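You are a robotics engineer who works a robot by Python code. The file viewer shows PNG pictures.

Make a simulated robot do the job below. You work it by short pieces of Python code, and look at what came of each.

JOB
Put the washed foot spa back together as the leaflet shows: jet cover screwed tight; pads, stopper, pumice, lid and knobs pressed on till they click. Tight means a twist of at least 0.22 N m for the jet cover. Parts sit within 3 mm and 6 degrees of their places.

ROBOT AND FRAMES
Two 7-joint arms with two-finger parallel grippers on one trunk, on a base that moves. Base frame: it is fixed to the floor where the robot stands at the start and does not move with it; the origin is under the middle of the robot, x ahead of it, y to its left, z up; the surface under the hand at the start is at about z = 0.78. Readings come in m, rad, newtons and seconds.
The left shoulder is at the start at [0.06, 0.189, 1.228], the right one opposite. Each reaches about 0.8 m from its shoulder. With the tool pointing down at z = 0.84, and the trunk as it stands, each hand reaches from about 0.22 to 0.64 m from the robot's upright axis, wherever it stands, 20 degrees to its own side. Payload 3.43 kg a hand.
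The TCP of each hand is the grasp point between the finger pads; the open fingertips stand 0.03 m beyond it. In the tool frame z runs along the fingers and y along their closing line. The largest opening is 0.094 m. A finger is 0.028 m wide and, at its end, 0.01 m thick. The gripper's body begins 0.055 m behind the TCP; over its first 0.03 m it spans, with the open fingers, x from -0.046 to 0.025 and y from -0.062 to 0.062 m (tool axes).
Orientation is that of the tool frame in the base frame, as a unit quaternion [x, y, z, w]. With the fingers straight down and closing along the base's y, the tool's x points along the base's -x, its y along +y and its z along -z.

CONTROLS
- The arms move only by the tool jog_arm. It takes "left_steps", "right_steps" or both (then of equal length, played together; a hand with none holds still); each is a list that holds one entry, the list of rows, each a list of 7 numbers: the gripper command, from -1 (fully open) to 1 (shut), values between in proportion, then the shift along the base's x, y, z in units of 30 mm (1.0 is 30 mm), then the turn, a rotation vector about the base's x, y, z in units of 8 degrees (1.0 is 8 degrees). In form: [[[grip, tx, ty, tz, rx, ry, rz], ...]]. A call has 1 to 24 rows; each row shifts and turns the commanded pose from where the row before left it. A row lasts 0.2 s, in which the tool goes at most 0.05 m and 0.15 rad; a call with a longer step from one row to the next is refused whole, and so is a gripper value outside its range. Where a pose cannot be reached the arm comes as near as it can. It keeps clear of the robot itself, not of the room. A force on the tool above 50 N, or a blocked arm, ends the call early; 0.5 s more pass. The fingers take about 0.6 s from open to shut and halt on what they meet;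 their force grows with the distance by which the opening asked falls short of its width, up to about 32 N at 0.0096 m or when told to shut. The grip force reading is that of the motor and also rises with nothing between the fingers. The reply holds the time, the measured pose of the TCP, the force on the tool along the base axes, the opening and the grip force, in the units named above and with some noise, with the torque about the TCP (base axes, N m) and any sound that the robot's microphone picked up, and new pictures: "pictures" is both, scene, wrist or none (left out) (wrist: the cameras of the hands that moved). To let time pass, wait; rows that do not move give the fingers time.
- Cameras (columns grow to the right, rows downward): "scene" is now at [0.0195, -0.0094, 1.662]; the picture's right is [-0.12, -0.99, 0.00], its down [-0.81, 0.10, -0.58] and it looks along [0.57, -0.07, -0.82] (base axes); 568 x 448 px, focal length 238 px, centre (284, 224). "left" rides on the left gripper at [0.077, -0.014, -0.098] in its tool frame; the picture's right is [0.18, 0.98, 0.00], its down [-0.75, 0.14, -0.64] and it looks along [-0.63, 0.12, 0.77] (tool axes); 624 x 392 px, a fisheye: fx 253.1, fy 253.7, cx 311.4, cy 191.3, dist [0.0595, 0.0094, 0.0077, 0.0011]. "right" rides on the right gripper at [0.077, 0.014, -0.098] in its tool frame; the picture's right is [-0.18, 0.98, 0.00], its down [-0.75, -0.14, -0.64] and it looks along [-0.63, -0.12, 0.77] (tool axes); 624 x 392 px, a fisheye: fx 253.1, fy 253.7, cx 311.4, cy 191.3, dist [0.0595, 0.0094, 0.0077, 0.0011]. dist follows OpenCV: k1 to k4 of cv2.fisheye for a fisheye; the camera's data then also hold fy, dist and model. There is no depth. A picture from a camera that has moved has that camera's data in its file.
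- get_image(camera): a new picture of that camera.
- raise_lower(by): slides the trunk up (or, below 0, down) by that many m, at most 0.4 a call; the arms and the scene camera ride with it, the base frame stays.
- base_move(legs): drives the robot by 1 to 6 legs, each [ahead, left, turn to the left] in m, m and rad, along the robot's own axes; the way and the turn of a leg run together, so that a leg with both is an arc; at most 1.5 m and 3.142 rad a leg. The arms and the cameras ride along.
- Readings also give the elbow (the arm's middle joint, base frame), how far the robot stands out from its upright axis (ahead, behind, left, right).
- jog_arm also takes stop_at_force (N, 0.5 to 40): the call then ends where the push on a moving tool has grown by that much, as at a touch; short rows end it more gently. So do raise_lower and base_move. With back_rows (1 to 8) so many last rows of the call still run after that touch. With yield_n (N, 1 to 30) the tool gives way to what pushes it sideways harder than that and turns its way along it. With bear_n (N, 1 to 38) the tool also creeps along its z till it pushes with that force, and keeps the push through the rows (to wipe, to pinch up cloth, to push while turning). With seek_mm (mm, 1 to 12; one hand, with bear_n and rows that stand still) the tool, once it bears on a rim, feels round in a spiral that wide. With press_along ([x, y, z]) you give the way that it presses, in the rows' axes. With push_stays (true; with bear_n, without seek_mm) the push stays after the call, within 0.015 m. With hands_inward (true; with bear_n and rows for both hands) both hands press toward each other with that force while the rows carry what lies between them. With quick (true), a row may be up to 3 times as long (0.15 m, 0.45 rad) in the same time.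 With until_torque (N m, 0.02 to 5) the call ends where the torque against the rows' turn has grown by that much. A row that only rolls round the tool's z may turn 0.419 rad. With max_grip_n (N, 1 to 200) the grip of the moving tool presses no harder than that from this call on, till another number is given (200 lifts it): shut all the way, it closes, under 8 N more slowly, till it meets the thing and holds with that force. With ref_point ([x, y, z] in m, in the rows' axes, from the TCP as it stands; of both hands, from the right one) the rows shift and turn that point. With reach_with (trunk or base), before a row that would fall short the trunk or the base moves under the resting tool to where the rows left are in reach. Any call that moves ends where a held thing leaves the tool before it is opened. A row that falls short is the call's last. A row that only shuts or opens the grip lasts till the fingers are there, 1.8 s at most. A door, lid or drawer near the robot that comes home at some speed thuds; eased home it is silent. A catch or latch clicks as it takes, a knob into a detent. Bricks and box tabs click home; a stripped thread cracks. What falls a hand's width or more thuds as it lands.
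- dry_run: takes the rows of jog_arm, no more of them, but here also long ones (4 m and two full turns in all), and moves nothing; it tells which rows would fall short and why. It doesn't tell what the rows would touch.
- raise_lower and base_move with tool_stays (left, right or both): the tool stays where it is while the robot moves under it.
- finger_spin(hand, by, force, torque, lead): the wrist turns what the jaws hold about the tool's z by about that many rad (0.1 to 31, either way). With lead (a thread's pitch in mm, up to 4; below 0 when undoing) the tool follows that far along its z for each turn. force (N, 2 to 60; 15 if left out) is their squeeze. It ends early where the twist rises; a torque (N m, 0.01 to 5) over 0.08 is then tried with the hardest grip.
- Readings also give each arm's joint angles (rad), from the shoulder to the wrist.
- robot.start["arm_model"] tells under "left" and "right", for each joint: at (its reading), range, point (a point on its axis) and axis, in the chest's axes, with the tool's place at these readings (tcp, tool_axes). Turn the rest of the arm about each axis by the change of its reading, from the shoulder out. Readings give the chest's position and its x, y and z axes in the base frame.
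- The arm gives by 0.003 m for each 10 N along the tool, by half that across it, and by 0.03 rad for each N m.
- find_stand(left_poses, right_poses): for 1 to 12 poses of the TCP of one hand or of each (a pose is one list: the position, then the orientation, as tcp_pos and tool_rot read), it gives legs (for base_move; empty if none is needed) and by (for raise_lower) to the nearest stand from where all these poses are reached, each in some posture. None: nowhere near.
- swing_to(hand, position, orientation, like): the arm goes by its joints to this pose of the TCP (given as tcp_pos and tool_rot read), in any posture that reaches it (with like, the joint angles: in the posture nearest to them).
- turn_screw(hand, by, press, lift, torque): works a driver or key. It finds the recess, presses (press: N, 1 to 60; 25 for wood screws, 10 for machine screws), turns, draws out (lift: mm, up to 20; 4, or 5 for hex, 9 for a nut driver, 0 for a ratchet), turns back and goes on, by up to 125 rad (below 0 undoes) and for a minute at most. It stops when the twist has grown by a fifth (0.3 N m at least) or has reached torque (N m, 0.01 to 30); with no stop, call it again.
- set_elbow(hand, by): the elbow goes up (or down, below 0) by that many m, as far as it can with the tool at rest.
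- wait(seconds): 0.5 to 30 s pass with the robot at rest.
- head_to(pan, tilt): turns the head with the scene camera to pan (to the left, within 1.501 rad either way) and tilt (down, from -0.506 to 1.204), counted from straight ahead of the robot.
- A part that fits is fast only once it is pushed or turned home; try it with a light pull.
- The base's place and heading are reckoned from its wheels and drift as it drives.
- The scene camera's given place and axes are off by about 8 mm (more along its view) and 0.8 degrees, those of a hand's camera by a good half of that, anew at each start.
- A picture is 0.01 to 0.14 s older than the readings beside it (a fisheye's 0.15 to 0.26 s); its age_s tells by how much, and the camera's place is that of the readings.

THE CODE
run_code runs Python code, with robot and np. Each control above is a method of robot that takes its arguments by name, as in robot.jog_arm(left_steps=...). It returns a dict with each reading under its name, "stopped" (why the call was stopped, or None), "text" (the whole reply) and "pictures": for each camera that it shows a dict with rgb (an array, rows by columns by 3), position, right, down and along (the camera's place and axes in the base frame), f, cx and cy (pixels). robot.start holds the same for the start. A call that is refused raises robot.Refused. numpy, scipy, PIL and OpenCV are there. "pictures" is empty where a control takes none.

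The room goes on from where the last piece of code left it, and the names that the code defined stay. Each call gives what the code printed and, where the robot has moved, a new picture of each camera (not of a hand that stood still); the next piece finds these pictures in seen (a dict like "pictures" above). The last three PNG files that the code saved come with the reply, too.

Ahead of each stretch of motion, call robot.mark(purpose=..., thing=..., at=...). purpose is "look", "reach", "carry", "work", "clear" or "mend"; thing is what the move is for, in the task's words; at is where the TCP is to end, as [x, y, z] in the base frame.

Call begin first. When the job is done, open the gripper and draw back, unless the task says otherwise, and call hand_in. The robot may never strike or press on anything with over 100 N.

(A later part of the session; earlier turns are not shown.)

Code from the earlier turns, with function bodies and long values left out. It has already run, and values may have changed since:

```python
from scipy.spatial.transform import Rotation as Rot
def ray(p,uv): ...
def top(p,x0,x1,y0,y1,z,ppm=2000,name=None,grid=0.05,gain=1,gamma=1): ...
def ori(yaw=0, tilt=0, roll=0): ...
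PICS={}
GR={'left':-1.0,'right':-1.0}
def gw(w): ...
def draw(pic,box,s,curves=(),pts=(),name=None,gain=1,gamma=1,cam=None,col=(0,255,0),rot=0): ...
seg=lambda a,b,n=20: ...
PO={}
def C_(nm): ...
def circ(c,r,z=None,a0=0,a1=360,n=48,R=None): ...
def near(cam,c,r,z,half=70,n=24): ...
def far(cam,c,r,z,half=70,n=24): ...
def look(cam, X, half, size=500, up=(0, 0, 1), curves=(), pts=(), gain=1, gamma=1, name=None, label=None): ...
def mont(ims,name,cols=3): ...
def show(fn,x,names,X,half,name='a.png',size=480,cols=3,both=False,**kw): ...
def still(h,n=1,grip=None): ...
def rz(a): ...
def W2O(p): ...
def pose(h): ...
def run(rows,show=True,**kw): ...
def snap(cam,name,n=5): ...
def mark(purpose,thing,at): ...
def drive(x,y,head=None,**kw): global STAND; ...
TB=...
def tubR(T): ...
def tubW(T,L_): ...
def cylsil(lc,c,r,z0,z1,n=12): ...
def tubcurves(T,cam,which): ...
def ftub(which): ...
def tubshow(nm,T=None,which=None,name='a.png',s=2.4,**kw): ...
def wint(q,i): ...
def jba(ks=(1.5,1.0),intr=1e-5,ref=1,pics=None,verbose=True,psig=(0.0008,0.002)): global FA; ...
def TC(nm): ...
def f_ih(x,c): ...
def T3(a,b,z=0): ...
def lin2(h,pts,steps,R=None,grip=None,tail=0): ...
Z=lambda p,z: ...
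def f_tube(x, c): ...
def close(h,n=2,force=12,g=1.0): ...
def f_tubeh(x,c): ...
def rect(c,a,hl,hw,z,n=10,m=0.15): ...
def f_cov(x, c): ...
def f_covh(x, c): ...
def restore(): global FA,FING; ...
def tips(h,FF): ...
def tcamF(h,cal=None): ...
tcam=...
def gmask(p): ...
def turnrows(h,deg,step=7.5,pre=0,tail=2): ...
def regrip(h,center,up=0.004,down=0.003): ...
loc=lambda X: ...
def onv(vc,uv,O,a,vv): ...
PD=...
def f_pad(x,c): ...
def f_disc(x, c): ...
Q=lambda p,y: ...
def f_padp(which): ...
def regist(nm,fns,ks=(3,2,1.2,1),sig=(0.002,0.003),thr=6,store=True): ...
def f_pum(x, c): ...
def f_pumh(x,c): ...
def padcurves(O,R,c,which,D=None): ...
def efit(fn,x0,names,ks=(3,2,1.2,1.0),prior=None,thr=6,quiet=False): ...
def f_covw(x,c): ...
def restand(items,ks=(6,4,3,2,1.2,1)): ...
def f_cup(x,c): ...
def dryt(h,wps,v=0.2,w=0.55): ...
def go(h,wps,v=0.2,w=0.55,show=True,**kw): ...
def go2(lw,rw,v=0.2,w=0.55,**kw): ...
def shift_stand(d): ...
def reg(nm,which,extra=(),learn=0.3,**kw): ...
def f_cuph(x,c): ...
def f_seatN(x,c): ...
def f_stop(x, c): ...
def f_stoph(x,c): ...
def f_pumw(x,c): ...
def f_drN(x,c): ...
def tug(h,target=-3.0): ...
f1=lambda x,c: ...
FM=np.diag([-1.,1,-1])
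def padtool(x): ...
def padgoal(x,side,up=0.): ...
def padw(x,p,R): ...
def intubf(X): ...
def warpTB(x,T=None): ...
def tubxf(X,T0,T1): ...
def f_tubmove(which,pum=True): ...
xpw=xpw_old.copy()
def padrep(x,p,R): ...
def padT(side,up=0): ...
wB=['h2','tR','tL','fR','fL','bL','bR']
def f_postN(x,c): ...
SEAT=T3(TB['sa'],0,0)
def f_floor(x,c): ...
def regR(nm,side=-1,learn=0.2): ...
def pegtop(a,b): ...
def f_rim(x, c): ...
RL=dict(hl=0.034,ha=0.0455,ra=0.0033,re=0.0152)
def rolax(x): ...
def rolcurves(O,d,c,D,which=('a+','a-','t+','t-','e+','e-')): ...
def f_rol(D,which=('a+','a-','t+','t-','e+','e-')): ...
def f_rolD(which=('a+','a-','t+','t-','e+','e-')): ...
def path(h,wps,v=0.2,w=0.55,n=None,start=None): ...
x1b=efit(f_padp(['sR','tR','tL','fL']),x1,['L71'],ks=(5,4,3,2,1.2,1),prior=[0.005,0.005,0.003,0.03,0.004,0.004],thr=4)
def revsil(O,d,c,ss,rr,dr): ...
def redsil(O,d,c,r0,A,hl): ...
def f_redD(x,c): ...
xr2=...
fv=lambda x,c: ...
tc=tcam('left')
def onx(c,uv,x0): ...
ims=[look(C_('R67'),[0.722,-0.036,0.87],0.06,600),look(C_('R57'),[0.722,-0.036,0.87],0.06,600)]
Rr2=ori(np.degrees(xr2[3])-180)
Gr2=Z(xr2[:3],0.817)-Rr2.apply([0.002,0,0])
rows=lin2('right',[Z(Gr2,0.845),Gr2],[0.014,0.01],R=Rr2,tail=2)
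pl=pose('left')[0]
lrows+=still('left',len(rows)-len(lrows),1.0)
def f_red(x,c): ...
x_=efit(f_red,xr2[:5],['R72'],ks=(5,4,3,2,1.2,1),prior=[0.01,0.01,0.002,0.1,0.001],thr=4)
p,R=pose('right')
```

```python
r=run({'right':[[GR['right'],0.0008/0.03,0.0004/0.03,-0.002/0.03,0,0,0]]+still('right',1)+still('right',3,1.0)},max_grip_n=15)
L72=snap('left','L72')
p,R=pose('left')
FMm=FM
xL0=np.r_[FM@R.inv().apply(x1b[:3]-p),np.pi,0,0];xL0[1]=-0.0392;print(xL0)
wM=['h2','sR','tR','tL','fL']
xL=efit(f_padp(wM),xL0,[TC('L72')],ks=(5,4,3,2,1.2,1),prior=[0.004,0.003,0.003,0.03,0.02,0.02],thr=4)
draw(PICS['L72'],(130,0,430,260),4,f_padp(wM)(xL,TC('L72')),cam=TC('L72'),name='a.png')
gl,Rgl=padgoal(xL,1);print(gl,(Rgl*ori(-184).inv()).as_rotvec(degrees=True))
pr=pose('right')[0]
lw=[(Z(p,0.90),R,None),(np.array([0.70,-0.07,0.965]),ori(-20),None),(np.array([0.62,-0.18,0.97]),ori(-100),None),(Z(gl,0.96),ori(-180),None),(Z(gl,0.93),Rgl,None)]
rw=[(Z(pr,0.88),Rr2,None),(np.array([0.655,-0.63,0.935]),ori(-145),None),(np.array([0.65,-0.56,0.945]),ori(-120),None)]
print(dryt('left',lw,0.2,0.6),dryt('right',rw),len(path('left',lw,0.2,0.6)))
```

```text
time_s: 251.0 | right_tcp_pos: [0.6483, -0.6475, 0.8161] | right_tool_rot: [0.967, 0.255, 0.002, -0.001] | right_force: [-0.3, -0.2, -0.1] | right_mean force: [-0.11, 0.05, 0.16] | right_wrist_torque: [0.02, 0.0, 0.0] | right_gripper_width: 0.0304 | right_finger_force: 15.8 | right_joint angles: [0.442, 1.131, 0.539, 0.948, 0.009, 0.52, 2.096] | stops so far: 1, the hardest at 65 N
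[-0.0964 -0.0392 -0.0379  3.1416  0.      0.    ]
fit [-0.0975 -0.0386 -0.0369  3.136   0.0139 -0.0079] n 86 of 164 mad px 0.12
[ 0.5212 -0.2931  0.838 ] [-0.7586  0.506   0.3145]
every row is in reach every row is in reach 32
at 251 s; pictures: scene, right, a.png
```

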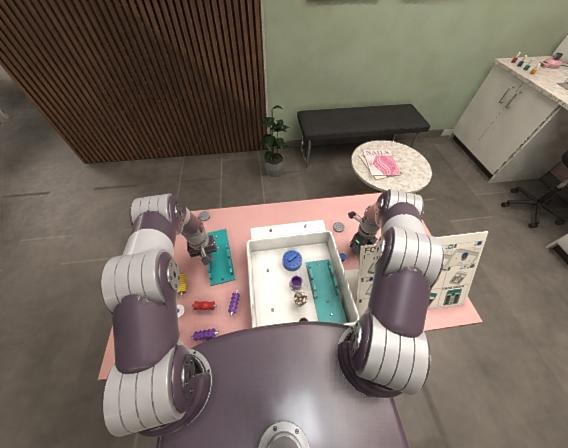

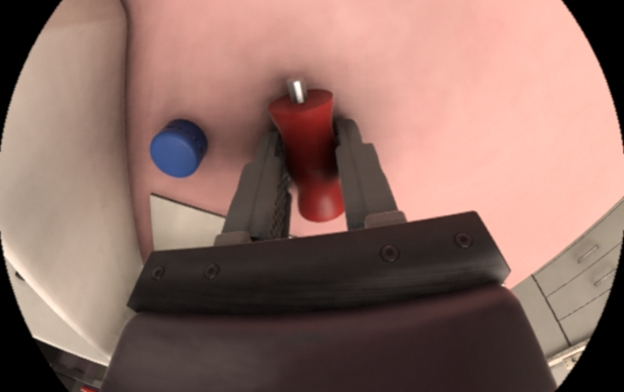

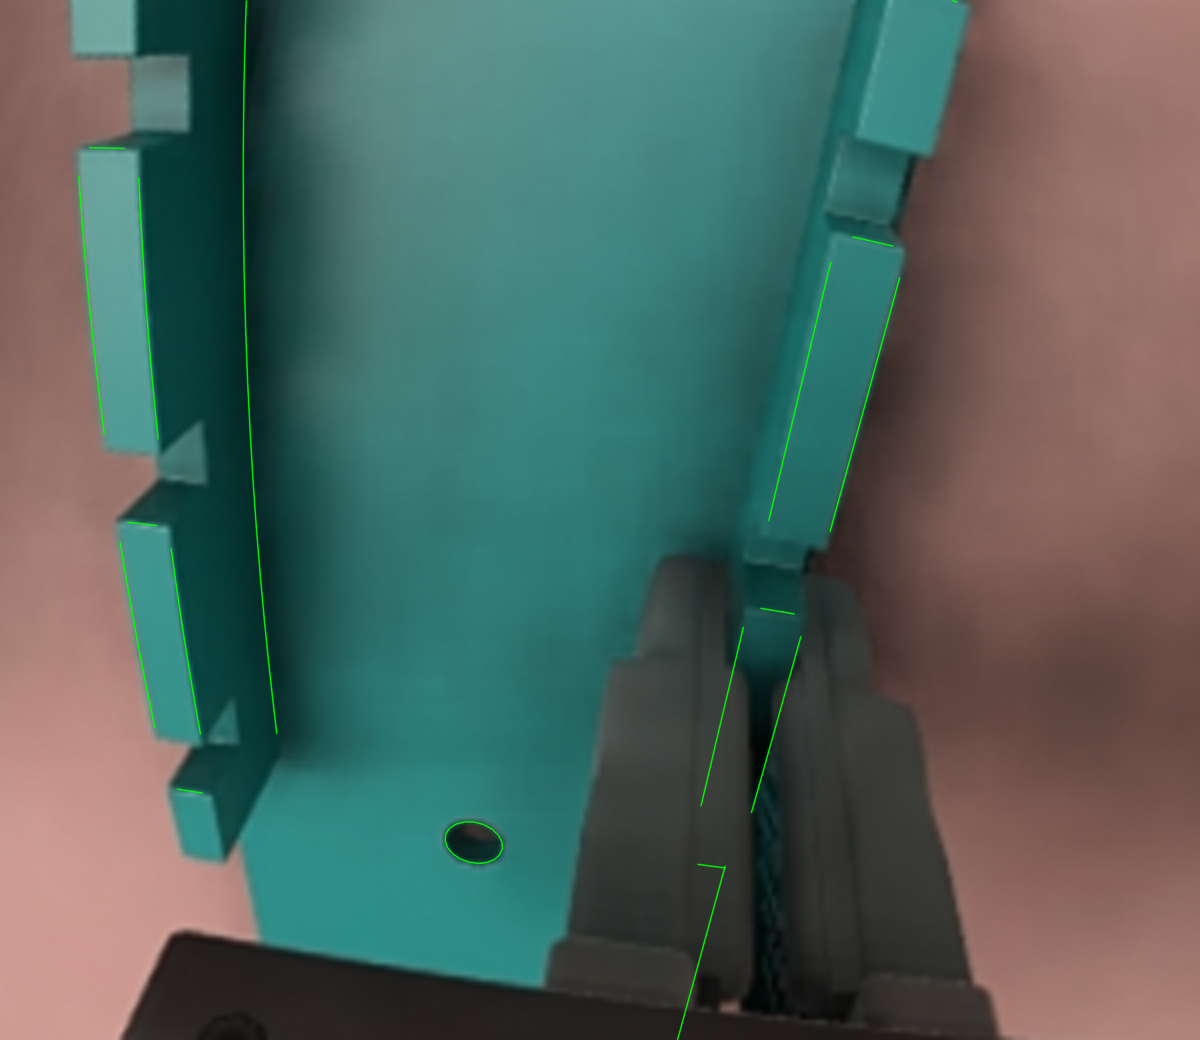

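```python
mark('carry','left roller tray',gl)
r=go2(lw,rw,0.2,0.6)
L73=snap('left','L73');R73=snap('right','R73');S73=snap('scene','S73')
c=C_('L73');p,R=pose('left');Ow,Rw=padw(xL,p,R)
draw(PICS['L73'],(0,0,624,300),2.2,tubcurves(TB,c,['pegFL','pegNL','pegFR','pegNR','pinL','seatT'])+f_pumw(xpw,c)+padcurves(Ow,Rw,c,wM)+f_padp(wB)(padT(-1,0.0015),c),cam=c,name='a.png');
```

```text
time_s: 258.7 | left_tcp_pos: [0.5247, -0.2894, 0.9285] | left_tool_rot: [1.0, -0.027, -0.008, 0.009] | left_force: [0.7, 0.0, -1.6] | left_wrist_torque: [-0.07, -0.01, -0.02] | left_gripper_width: 0.0077 | left_finger_force: 32.6 | left_joint angles: [-0.695, 0.564, 0.607, 1.698, 0.084, 0.269, -2.503] | right_tcp_pos: [0.6536, -0.5572, 0.9449] | right_tool_rot: [0.866, 0.5, 0.001, 0.001] | right_force: [0.7, 0.2, -1.0] | right_wrist_torque: [0.02, -0.01, -0.02] | right_gripper_width: 0.0304 | right_finger_force: 15.8 | right_joint angles: [0.253, 0.646, 0.625, 1.314, 0.0, 0.552, 1.761] | stops so far: 1, the hardest at 65 N
at 259 s; pictures: scene, right, left, a.png
```

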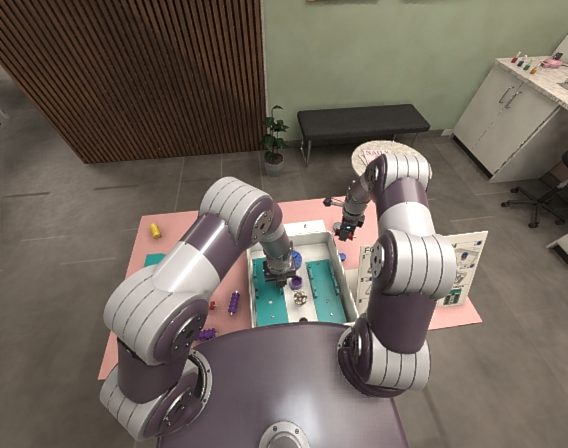

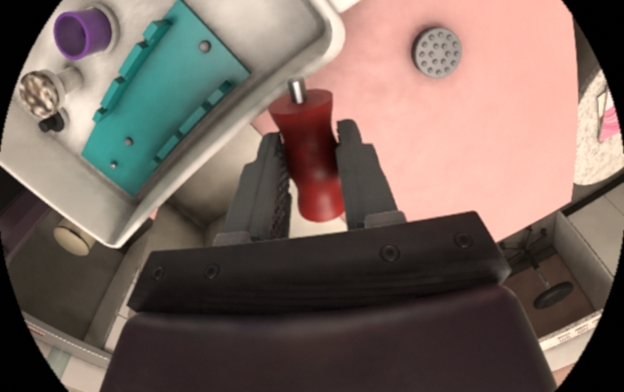

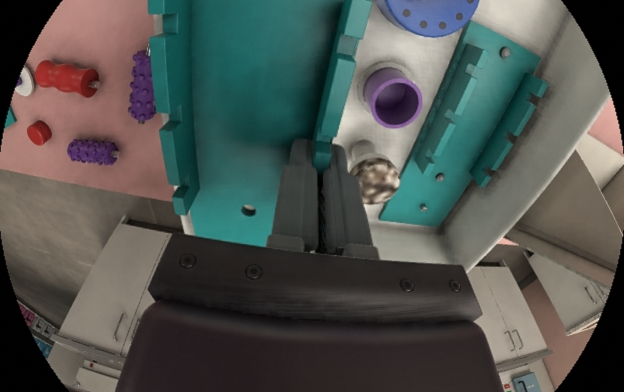

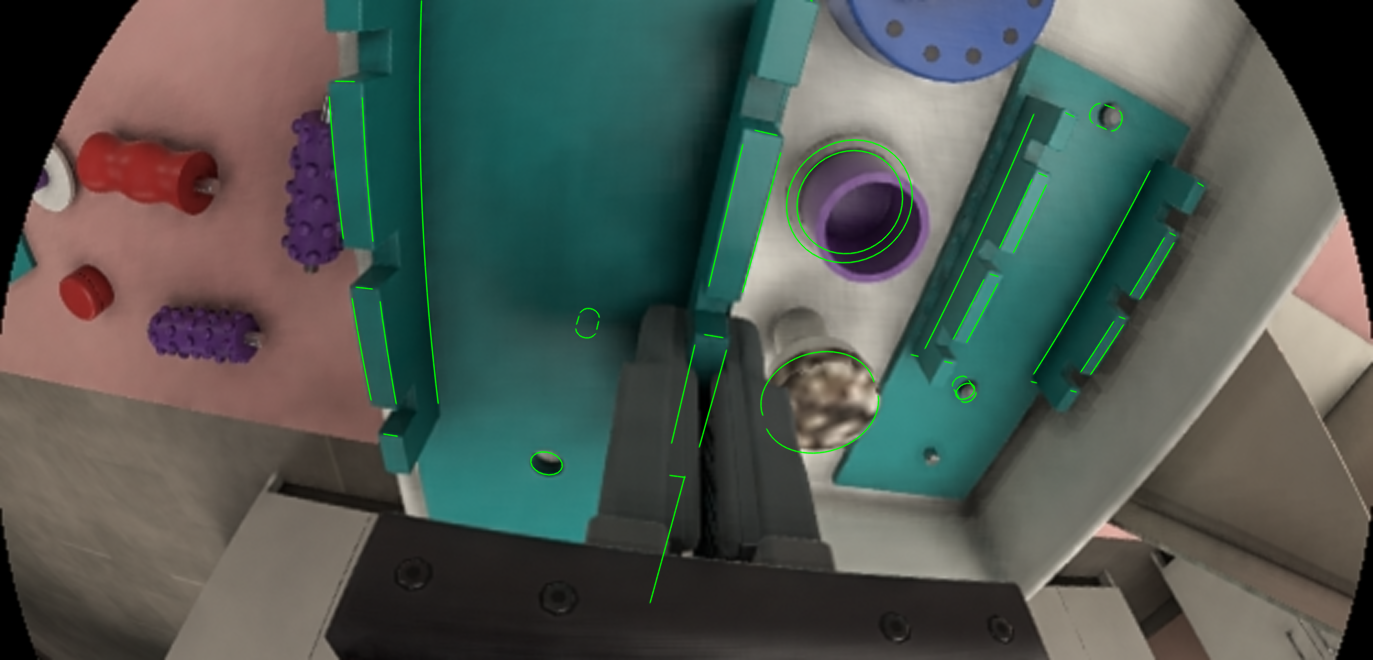

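```python
def f_ring(x,c): return tubcurves(TB,c,['seat'])[:2]+[near(c,SEAT,TB['sri'],SEAT[2]+TB['sh'],45)]
wT=['h1','h2','tR','tL','sL','E0','e1']
xTR=padT(-1,0.0015)
for nm in('L73','R73'):
    regist(nm,[(f_ring,None),(f_postN,None),(f_padp(wT),xTR)],ks=(4,3,2,1.2,1),sig=(0.002,0.004),thr=3)
xTR=efit(f_padp(wT),xTR,['L73','R73'],ks=(2,1.2,1),prior=[0.001,0.001,0.001,0.005,0.001,0.001],thr=3);print(intubf(xTR[:3])*1000,(xTR[3]-TB['yaw'])*1000)
def f_cupT(x,c): return [far(c,x,x[3],x[2],88),circ(x,x[4],x[2],n=30)]
xcw=efit(f_cupT,[*SEAT[:2],0.834,0.021,0.0181],['L73','R73'],ks=(3,2,1.2,1),prior=[0.002,0.002,0.002,0.001,0.001],thr=3);print(intubf(xcw[:3])*1000)
p,R=reg('L73',[],extra=[(f_ring,None),(f_postN,None),(f_padp(wT),xTR),(f_cupT,xcw)],learn=0.2,sig=(0.002,0.004),thr=3)
xL=efit(f_padp(wM),xL,[TC('L73')],ks=(3,2,1.2,1),prior=[0.004,0.003,0.003,0.03,0.02,0.02],thr=4)
Ow,Rw=padrep(xL,p,R)
c=C_('L73');draw(PICS['L73'],(320,0,580,250),4.5,f_ring(None,c)+f_postN(None,c)+f_padp(wT)(xTR,c)+f_cupT(xcw,c),cam=c,name='a.png');
```

```text
L73 n 266 / 286 mad 0.2 tcp [ 0.5214 -0.2902  0.9282] po mm,mrad [ 1.2 -0.2 -0.9 -0.1 10.2 -4.6]
R73 n 272 / 286 mad 0.2 tcp [ 0.6481 -0.5594  0.942 ] po mm,mrad [-0.7  0.  -3.3 -2.5  6.3  0.9]
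fit [ 0.6067 -0.4609  0.8014 -0.0698  0.0004 -0.0001] n 374 of 400 mad px 0.2
[-22.9123 -99.9701   7.1471] 0.14061156313327494
fit [ 0.5419 -0.356   0.8335  0.0217  0.0183] n 86 of 108 mad px 0.11
[-94.8991   0.1485  39.259 ]
L73 n 321 / 340 mad 0.19 tcp [ 0.5212 -0.2902  0.9284] po mm,mrad [ 1.  -0.2 -0.7  0.3  9.3 -4.1]
fit [-0.0972 -0.0385 -0.0373  3.1367  0.0059 -0.0042] n 102 of 164 mad px 0.22
[[-24.3, 102.7, 88.0], [-176.3, 102.5, 91.3], [-12.4, 149.8, 87.2], [-12.2, 55.8, 88.3], [-261.3, 149.4, 92.6], [-261.2, 55.4, 93.7]]
at 259 s; pictures: a.png
```

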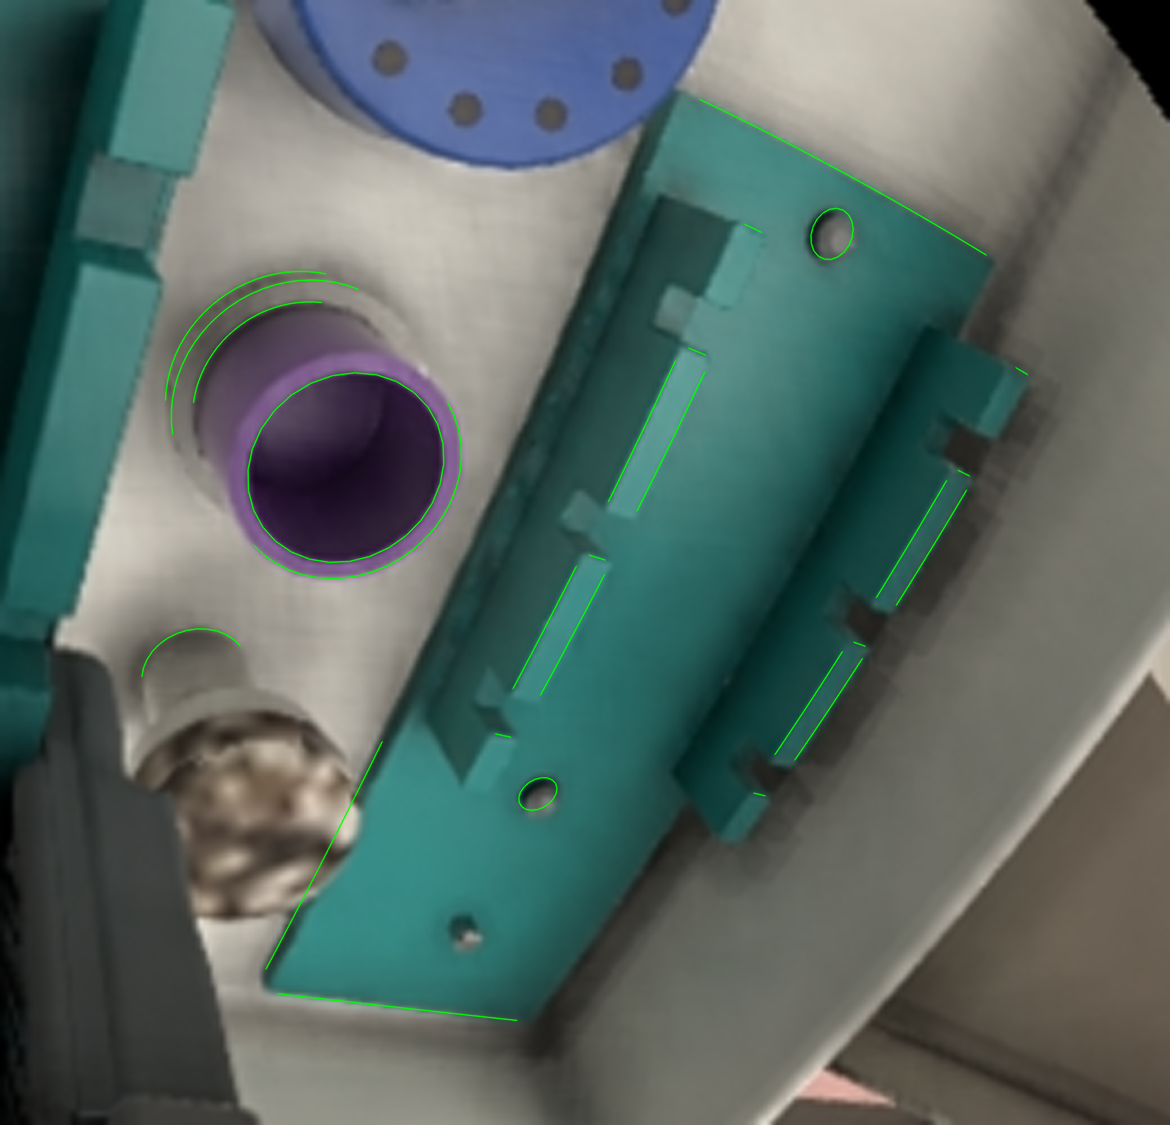

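```python
g_,Rg_=padgoal(xL,1,0.0180);print(g_,p,(Rg_*R.inv()).as_rotvec(degrees=True))
r=run({'left':lin2('left',[g_+[0,0,0.055],g_],[0.009,0.014],R=Rg_,tail=2)})
L74=snap('left','L74')
FE=[(f_ring,None),(f_postN,None),(f_padp(['tR','tL','h2','h1','sL']),xTR),(f_cupT,xcw)]
p,R=reg('L74',[],extra=FE,learn=0.2,sig=(0.002,0.004),thr=3,ks=(5,4,3,2,1.2,1))
xL=efit(f_padp(wM),xL,[TC('L74'),TC('L73')],ks=(3,2,1.2,1),prior=[0.004,0.003,0.003,0.03,0.02,0.02],thr=4)
Ow,Rw=padrep(xL,p,R)
c=C_('L74');draw(PICS['L74'],(130,0,624,260),3,[X for f,x in FE for X in f(x,c)]+padcurves(Ow,Rw,c,wM)+[pegtop(TB['gb'],0.1)],cam=c,name='a.png');
```

```text
[ 0.5214 -0.2933  0.8558] [ 0.5212 -0.2902  0.9284] [ 0.5942 -1.2773 -0.0912]
time_s: 260.4 | left_tcp_pos: [0.523, -0.2929, 0.8562] | left_tool_rot: [1.0, -0.028, 0.004, 0.001] | left_force: [0.0, 0.5, -1.2] | left_mean force: [0.28, -0.03, -2.42] | left_wrist_torque: [-0.07, -0.01, -0.01] | left_gripper_width: 0.0077 | left_finger_force: 31.9 | left_joint angles: [-0.717, 0.78, 0.646, 1.555, -0.037, 0.152, -2.363] | stops so far: 1, the hardest at 65 N
L74 n 252 / 308 mad 0.19 tcp [ 0.5208 -0.2936  0.8548] po mm,mrad [ 0.7 -0.3 -2.4  0.9  4.6 -3.7]
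fit [-0.0973 -0.0384 -0.0371  3.136   0.0045 -0.0049] n 205 of 328 mad px 0.28
[[-23.1, 99.8, 18.2], [-175.1, 99.8, 16.9], [-11.0, 146.8, 18.5], [-11.1, 52.8, 18.1], [-260.0, 146.9, 16.4], [-260.1, 52.9, 16.0]]
at 260 s; pictures: scene, left, a.png
```

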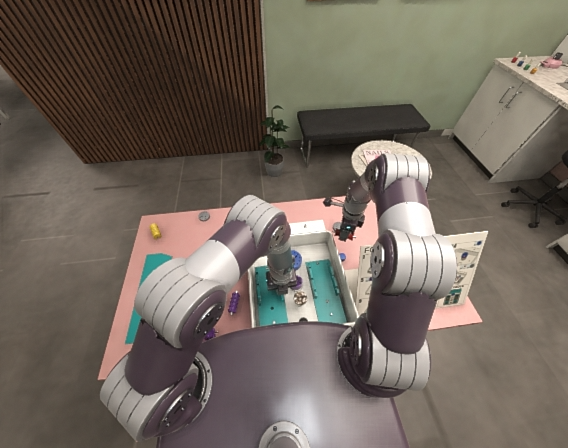

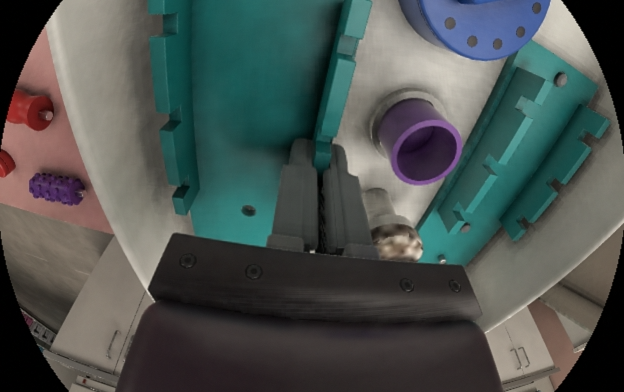

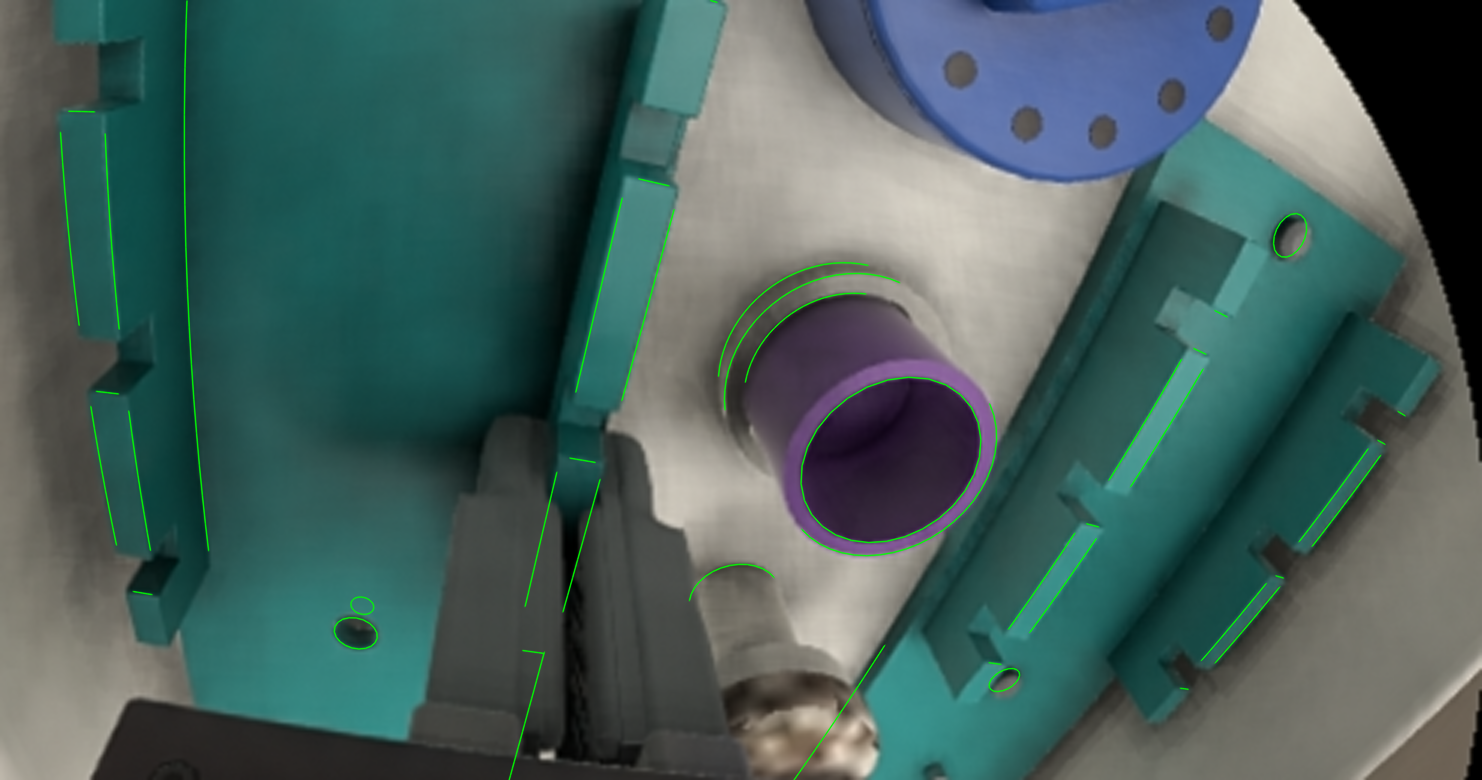

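```python
g_,Rg_=padgoal(xL,1,0.0);Rg_=Rot.from_rotvec(0.6*(Rg_*R.inv()).as_rotvec())*R
mark('work','left roller tray',g_)
rows=lin2('left',[g_+[0,0,0.0150],g_+[0,0,0.004]],[0.0012,0.0022],R=Rg_,tail=0)
r=run({'left':rows},stop_at_force=8)
if not r['stopped']:
    r=run({'left':lin2('left',[g_+[0,0,-0.0035]],[0.0015],tail=3)},stop_at_force=25)
L75=snap('left','L75')
p,R=reg('L75',[],extra=FE,learn=0.2,sig=(0.002,0.004),thr=3,ks=(5,4,3,2,1.2,1))
xL2=efit(f_padp(wM),xL,[TC('L75')],ks=(3,2,1.2,1),prior=[0.004,0.003,0.003,0.03,0.02,0.02],thr=4)
Ow,Rw=padrep(xL2,p,R)
```

```text
time_s: 262.3 | left_tcp_pos: [0.5253, -0.2926, 0.8428] | left_tool_rot: [1.0, -0.03, 0.003, 0.002] | left_force: [-0.3, -1.4, -2.2] | left_wrist_torque: [-0.09, 0.01, -0.03] | left_gripper_width: 0.0077 | left_finger_force: 32.0 | left_joint angles: [-0.714, 0.824, 0.646, 1.524, -0.017, 0.141, -2.389] | stops so far: 1, the hardest at 65 N
time_s: 264.3 | left_tcp_pos: [0.5234, -0.2933, 0.8389] | left_tool_rot: [1.0, -0.029, 0.002, 0.0] | left_force: [-2.0, -0.1, 10.9] | left_mean force: [-0.75, 0.25, 11.0] | left_wrist_torque: [-0.09, 0.31, 0.0] | left_gripper_width: 0.0077 | left_finger_force: 32.1 | left_joint angles: [-0.717, 0.84, 0.644, 1.511, -0.028, 0.141, -2.374] | stops so far: 1, the hardest at 65 N
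L75 n 245 / 308 mad 0.2 tcp [ 0.5205 -0.2938  0.8383] po mm,mrad [-0.1  0.5 -1.6  0.8  4.1 -3.8]
fit [-0.0973 -0.0383 -0.0371  3.1348  0.0063 -0.0028] n 93 of 164 mad px 0.32
[[-23.4, 99.4, 1.3], [-175.4, 99.8, 0.9], [-11.3, 146.4, 1.7], [-11.6, 52.4, 1.0], [-260.3, 147.1, 0.9], [-260.6, 53.1, 0.3]]
at 264 s; pictures: scene, left
```

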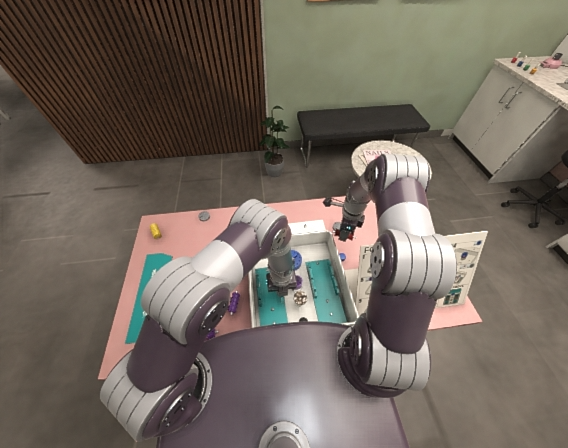

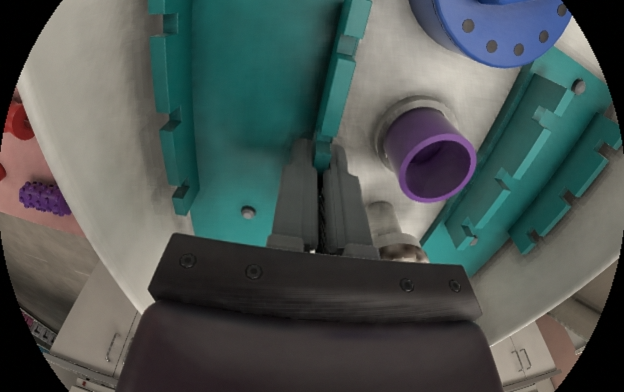

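```python
xTL=np.r_[Ow[:2],T3(0,0,0.0071)[2],np.arctan2(Rw[1,0],Rw[0,0]),0,0];print(xTL)
xh=efit(f_red,[-0.002,0,-0.0235,0,0],[TC('R73')],ks=(5,4,3,2,1.2,1),prior=[0.005,0.002,0.004,0.05,0.05],thr=4)
show(fv and (lambda x,c:f_red(x,c)+rolcurves(x[:3],rolax(x),c,RL,('a-','t-'))),xh,[TC('R73')],xh[:3],0.05,name='a.png',size=600,both=True)
PO.pop('S73',None);regist('S73',[(ftub(['pinR']),TB),(f_pumw,xpw),(f_padp(['h1','h2','sL','sR','E0']),xTR)],thr=4,sig=(0.002,0.003))
PO['S67']=PO['S73'].copy();regist('S67',[(ftub(['pegFL','pegNL','pinL','pinR']),TB),(f_pumw,xpw)],thr=4,sig=(0.002,0.003))
mont([top(C_(nm),0.38,0.72,-0.2,0.14,0.7915,1800) for nm in('S67','L73','L44')],'b.png',3)
```

```text
[ 0.6201 -0.262   0.8013 -0.0727  0.      0.    ]
fit [ 0.0006 -0.0003 -0.0224 -0.0169 -0.028 ] n 64 of 94 mad px 0.29
at 264 s; pictures: a.png, b.png
```

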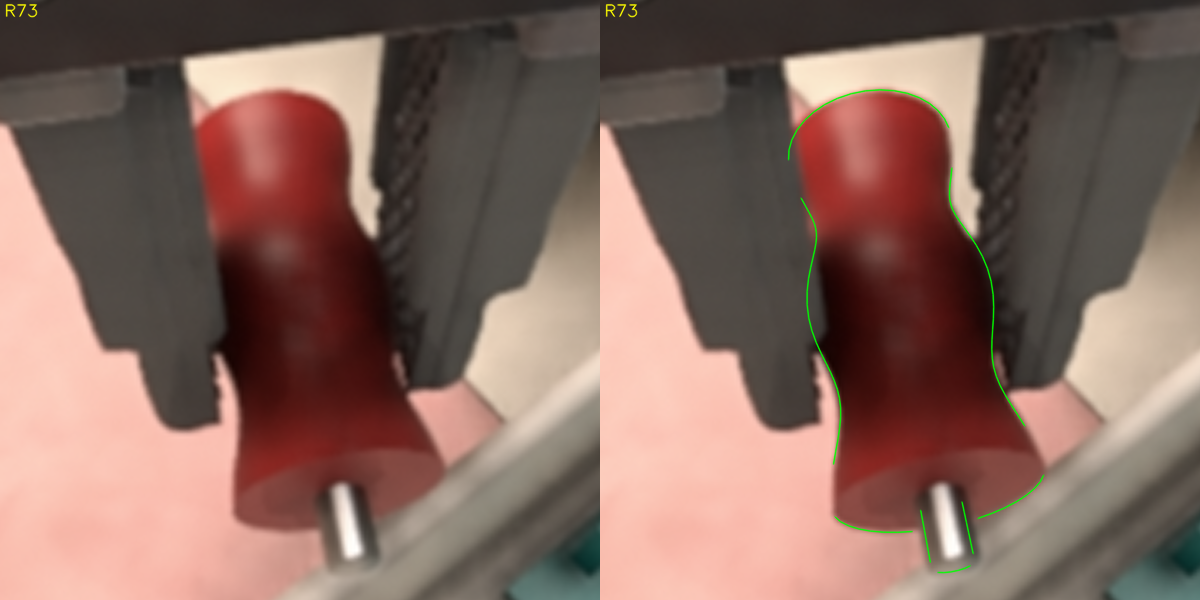

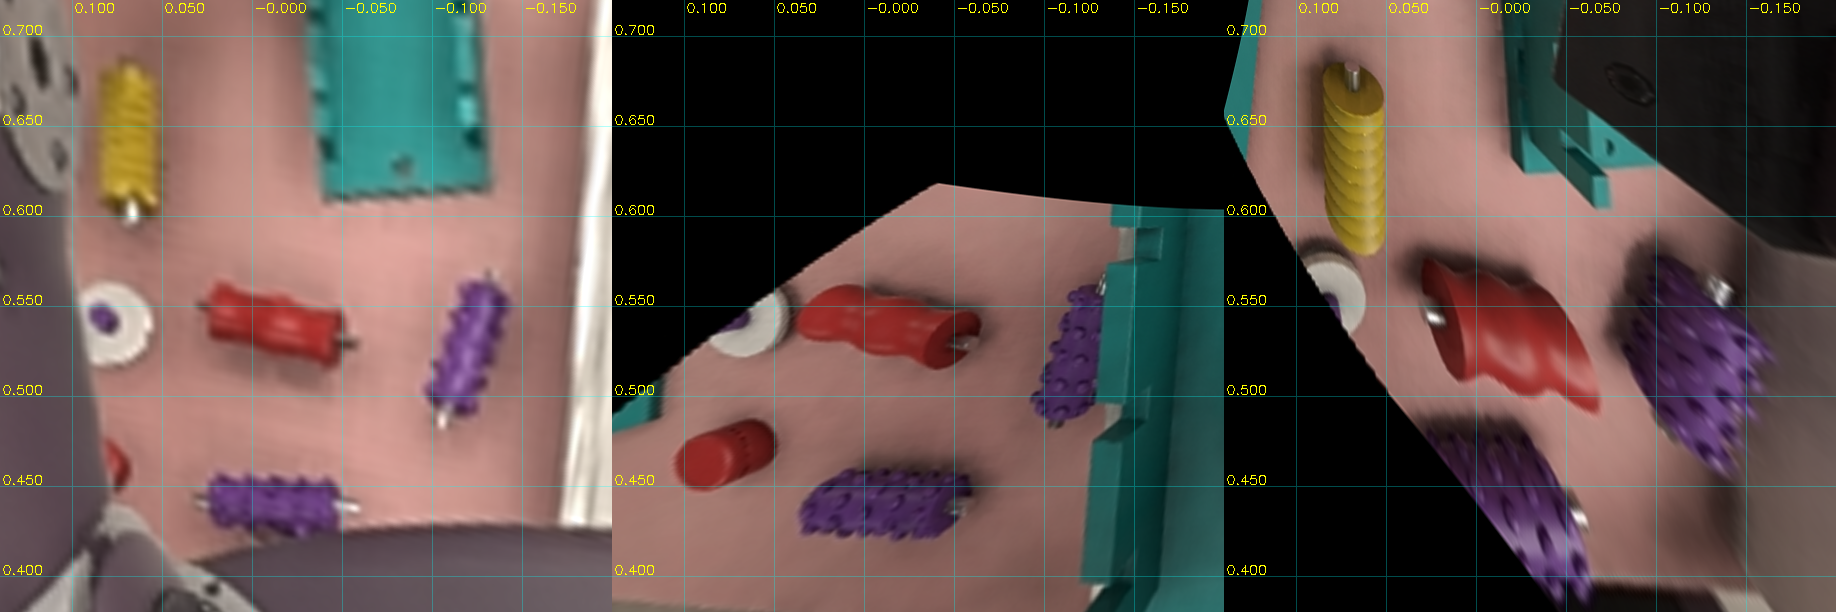

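```python
xh=efit(f_red,[0.0,0,-0.0235,0,0],[TC('R73')],ks=(4,3,2,1.2,1),prior=[0.003,0.001,0.002,0.03,0.004],thr=4)
def notch(xt,k,up=0.): return xt[:3]+rz(xt[3])@[PD['n0']+k*PD['nd'],0,PD['nf']+0.003+up]
def rolgoal(xh,xt,k,up=0.,sg=-1):
    R_=ori(np.degrees(xt[3]-xh[3])+90*sg);return notch(xt,k,up)-R_.apply(FM@xh[:3]),R_
def rolrep(xh,p,R,xt,k):
    O=p+R.apply(FM@xh[:3]);d=R.apply(FM@rolax(xh));Rt=rz(xt[3])
    print('axle ends rel. notch',[((O+s*0.04*d-notch(xt,k))@Rt*1000).round(1).tolist() for s in(1,-1)]);return O,d
p=pose('left')[0]
mark('clear','left roller tray',Z(p,0.93))
r=run({'left':[[1,0,0,0.0019/0.03,0,0,0]]*2+still('left',1)+still('left',2,gw(0.02))})
pl=pose('left')[0];pr=pose('right')[0]
gr,Rgr=rolgoal(xh,xTR,2,0.02)
Rl1=ori(77-180);Pl1=np.array([0.539,-0.012,0.872])-Rl1.apply([0.002,0.0007,0])
lw=[(Z(pl,0.91),ori(-184),None),(np.array([0.525,-0.26,0.945]),ori(-175),None),(np.array([0.535,-0.08,0.94]),ori(-120),gw(0.05)),(Z(Pl1,0.91),ori(-105),None),(Pl1,Rl1,None)]
rw=[(pr+[0,0.002,0.002],ori(-118),None),(np.array([0.58,-0.47,0.95]),ori(-100),None),(Z(gr,0.94),Rgr,None),(gr,Rgr,None)]
print(gr,dryt('left',lw),dryt('right',rw))
mark('carry','red roller',gr)
r=go2(lw,rw,0.2,0.6)
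L76=snap('left','L76');R76=snap('right','R76')
```

```text
fit [ 0.0009 -0.0004 -0.0231 -0.0228  0.    ] n 60 of 94 mad px 0.25
time_s: 265.6 | left_tcp_pos: [0.5251, -0.2935, 0.839] | left_tool_rot: [1.0, -0.03, 0.001, -0.001] | left_force: [0.4, -0.9, -0.6] | left_mean force: [0.03, 0.07, 0.74] | left_wrist_torque: [-0.04, -0.04, -0.01] | left_gripper_width: 0.0198 | left_finger_force: 0.1 | left_joint angles: [-0.714, 0.84, 0.646, 1.511, -0.023, 0.141, -2.382] | stops so far: 1, the hardest at 65 N
[ 0.4904 -0.4518  0.8625] every row is in reach every row is in reach
time_s: 270.1 | left_tcp_pos: [0.5388, -0.0125, 0.8692] | left_tool_rot: [0.78, 0.625, 0.002, 0.0] | left_force: [-0.4, -0.1, 0.4] | left_wrist_torque: [0.01, 0.0, 0.04] | left_gripper_width: 0.0497 | left_finger_force: 0.0 | left_joint angles: [0.183, 0.658, 0.684, 1.913, 0.007, -0.117, -1.901] | right_tcp_pos: [0.4932, -0.4525, 0.8619] | right_tool_rot: [0.722, 0.692, -0.002, -0.001] | right_force: [0.7, 0.6, -1.2] | right_wrist_torque: [-0.02, 0.0, -0.01] | right_gripper_width: 0.0304 | right_finger_force: 15.9 | right_joint angles: [0.061, 0.37, 1.161, 1.62, 0.012, -0.007, 1.457] | stops so far: 1, the hardest at 65 N
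at 270 s; pictures: scene, right, left
```

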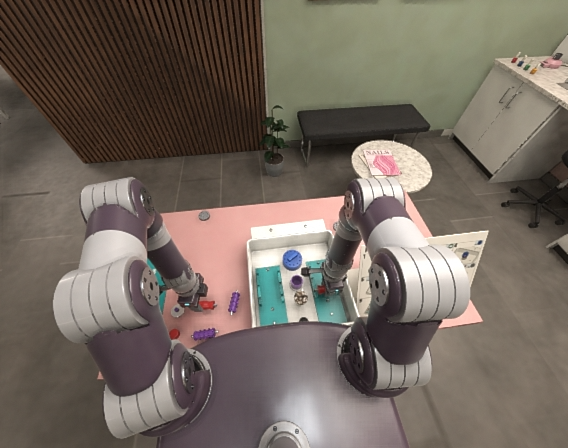

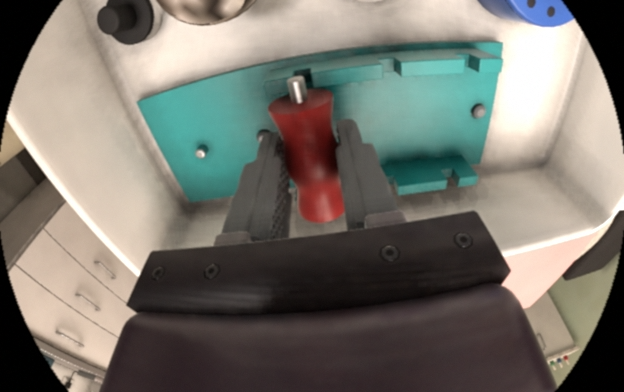

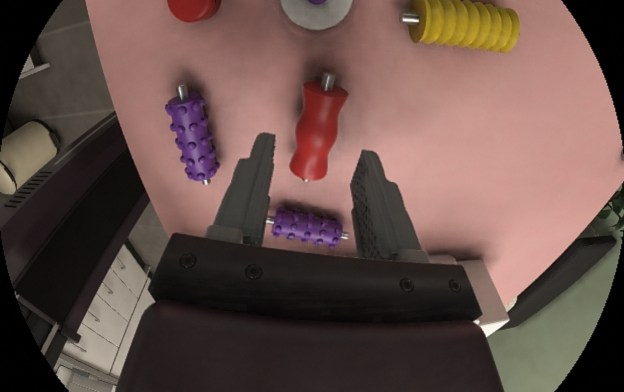

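```python
def trayedges(xt,which=('h1','E0','e1','nL','nR','sL','sR')):
    def f(x,c):
        O=x[:3];R_=rz(x[3]);D=PD;out=[]
        q=(c['position']-O)@R_
        if 'h1' in which: out+=[circ([0,0,0],D['hr'],n=16)]
        if 'h2' in which: out+=[circ([D['h2'],0,0],D['hr'],n=16)]
        if 'E0' in which: z=-0.0065*(q[0]>D['u0']);out+=[seg([D['u0'],-0.043,z],[D['u0'],0.043,z],16)]
        if 'e1' in which: z=-0.0065*(q[0]<D['u1']);out+=[seg([D['u1'],-0.043,z],[D['u1'],0.043,z],16)]
        es=[D['ra']]+[D['n0']+k*D['nd']+sg*D['nw']/2 for k in range(3) for sg in(1,-1)]+[D['rb']]
        for s,t in((1,'L'),(-1,'R')):
            if 's'+t in which: z=-0.0065*(s*q[1]>D['hw']+0.01);out+=[seg([D['u1']+0.004,s*D['hw'],z],[D['rb']-0.02,s*D['hw'],z],20)]
            if 'n'+t in which:
                for k in range(4):
                    a,b=es[2*k],es[2*k+1]
                    for uu in(a,b): out+=[seg([uu,s*(D['vi']+0.0015),D['rh']],[uu,s*(D['vo']-0.0015),D['rh']],4)]
                    for vv in(D['vi'],D['vo']): out+=[seg([a-0.003,s*vv,D['rh']],[b+0.003,s*vv,D['rh']],6)]
        return [X@R_.T+O for X in out]
    return (f,xt)
FE=[trayedges(xTR,('h1','E0','e1','nL','sL','sR'))]
p,R=reg('R76',[],extra=FE,learn=0.2,sig=(0.002,0.004),thr=3,ks=(5,4,3,2,1.2,1))
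xh2=efit(f_red,xh,[TC('R76'),TC('R73')],ks=(3,2,1.2,1),prior=[0.003,0.001,0.002,0.03,0.004],thr=4)
O,d=rolrep(xh2,p,R,xTR,2)
c=C_('R76');draw(PICS['R76'],(120,20,520,240),4,[X for f,x in [trayedges(xTR)] for X in f(x,c)]+rolcurves(O,d,c,RL)+redsil(O,d,c,0.0154,0.0016,0.0341),cam=c,name='a.png');
x1r=efit(f_red,[0.539,-0.012,0.7915,np.radians(77),0],['L76'],ks=(8,6,4,3,2,1.2,1),prior=[0.01,0.01,0.001,0.1,0.001],thr=4)
show(f_red,x1r,['L76'],x1r[:3],0.06,name='b.png',size=500)
```

```text
R76 n 129 / 168 mad 0.15 tcp [ 0.4892 -0.4511  0.8624] po mm,mrad [-0.2  1.7 -0.2  0.3  4.1 -5.4]
fit [ 0.0008 -0.0004 -0.023  -0.0251 -0.0003] n 119 of 188 mad px 0.32
axle ends rel. notch [[-1.8, -39.3, 20.0], [-1.1, 40.7, 19.9]]
fit [ 0.5398 -0.0149  0.7929  1.3312  0.    ] n 91 of 94 mad px 0.22
at 270 s; pictures: a.png, b.png
```

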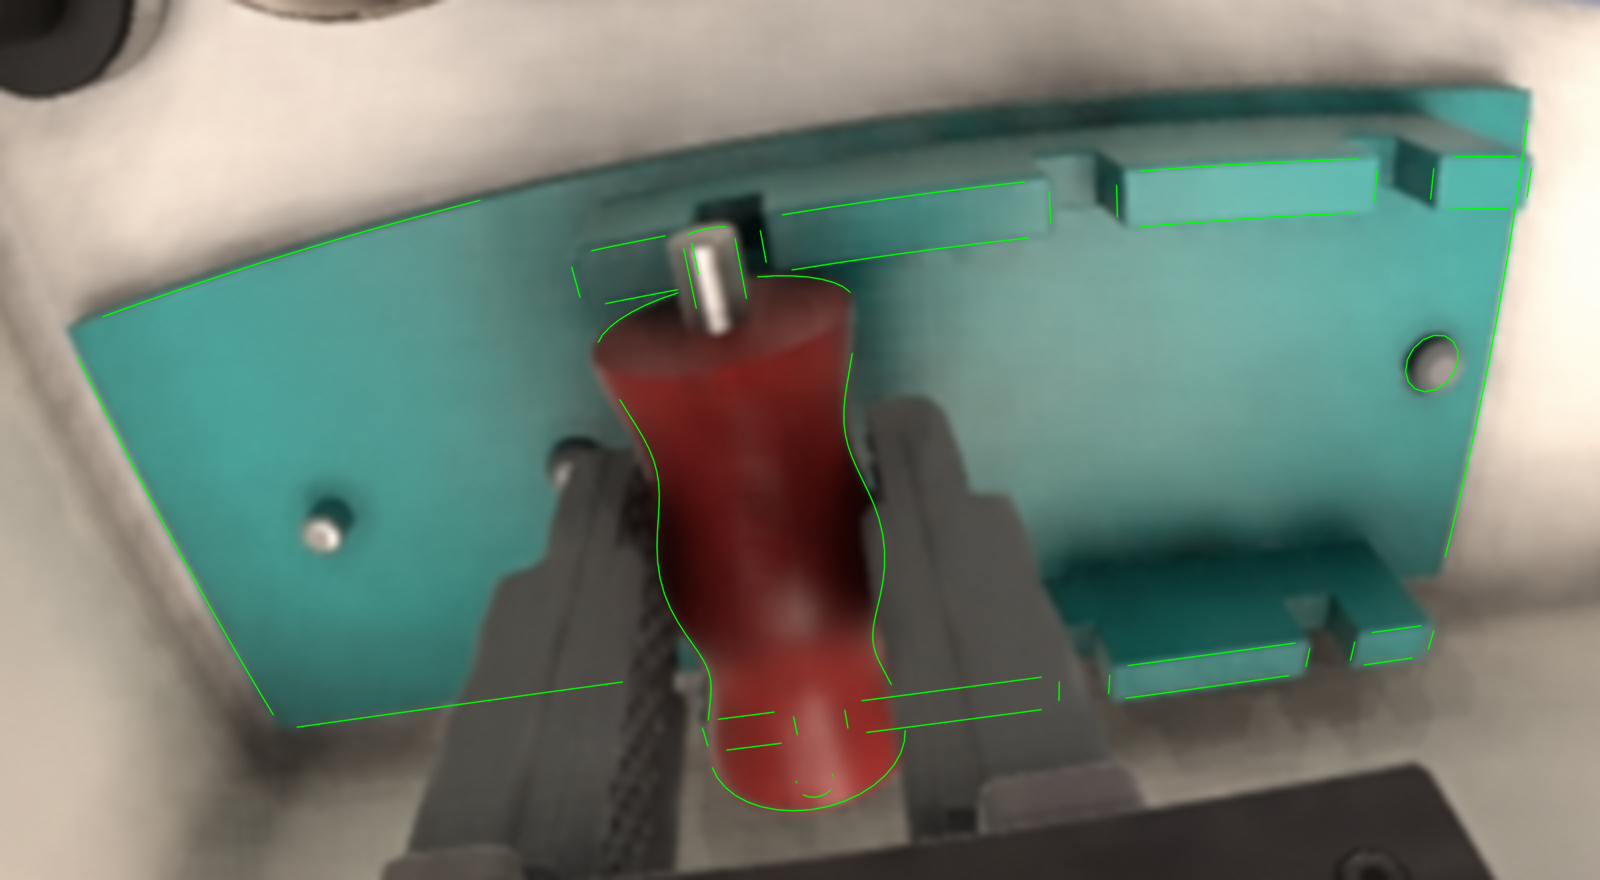

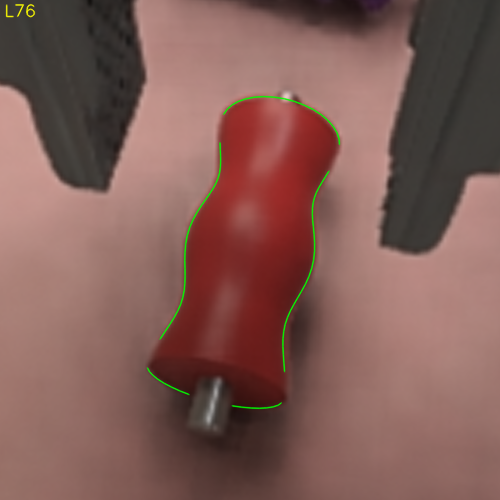

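```python
c=C_('R76');Rt=rz(xTR[3])
for q in[(1038,163),(1095,152),(1345,138),(1395,135),(697,205),(763,195)]:
    v=ray(c,(np.array(q)+0.5)/4-0.5+[120,20])@Rt;o=(c['position']-xTR[:3])@Rt;t=(PD['vo']-o[1])/v[1];print(q,((o+t*v)*1000).round(1))
look(TC('R76'),[-0.036,0,-0.023],0.014,600,name='a.png',curves=rolcurves(xh2[:3],rolax(xh2),TC('R76'),dict(RL,ra=0.0037,ha=0.045),('a-','t-','e-')))
RL.update(ra=0.0037,ha=0.045)
def f_redh(x,c): return redsil(x[:3],rolax(x),c,0.0154,0.0016,0.0341)+rolcurves(x[:3],rolax(x),c,RL,('e+','e-','a-','t-'))
x0=xh2.copy();x0[3]=-0.01
xh3=efit(f_redh,x0,[TC('R76'),TC('R73')],ks=(1.5,1.2,1),prior=[0.003,0.0005,0.002,0.03,0.004],thr=4)
show(f_redh,xh3,[TC('R76')],xh3[:3],0.05,name='b.png',size=700)
```

```text
(1038, 163) [-75.5  43.5  18.2]
(1095, 152) [-66.8  43.5  14.8]
(1345, 138) [-29.9  43.5  15.2]
(1395, 135) [-21.1  43.5  14.1]
(697, 205) [-121.2   43.5   13.8]
(763, 195) [-112.1   43.5   14.9]
fit [ 0.0009 -0.0003 -0.023  -0.013  -0.0039] n 145 of 224 mad px 0.32
at 270 s; pictures: a.png, b.png
```

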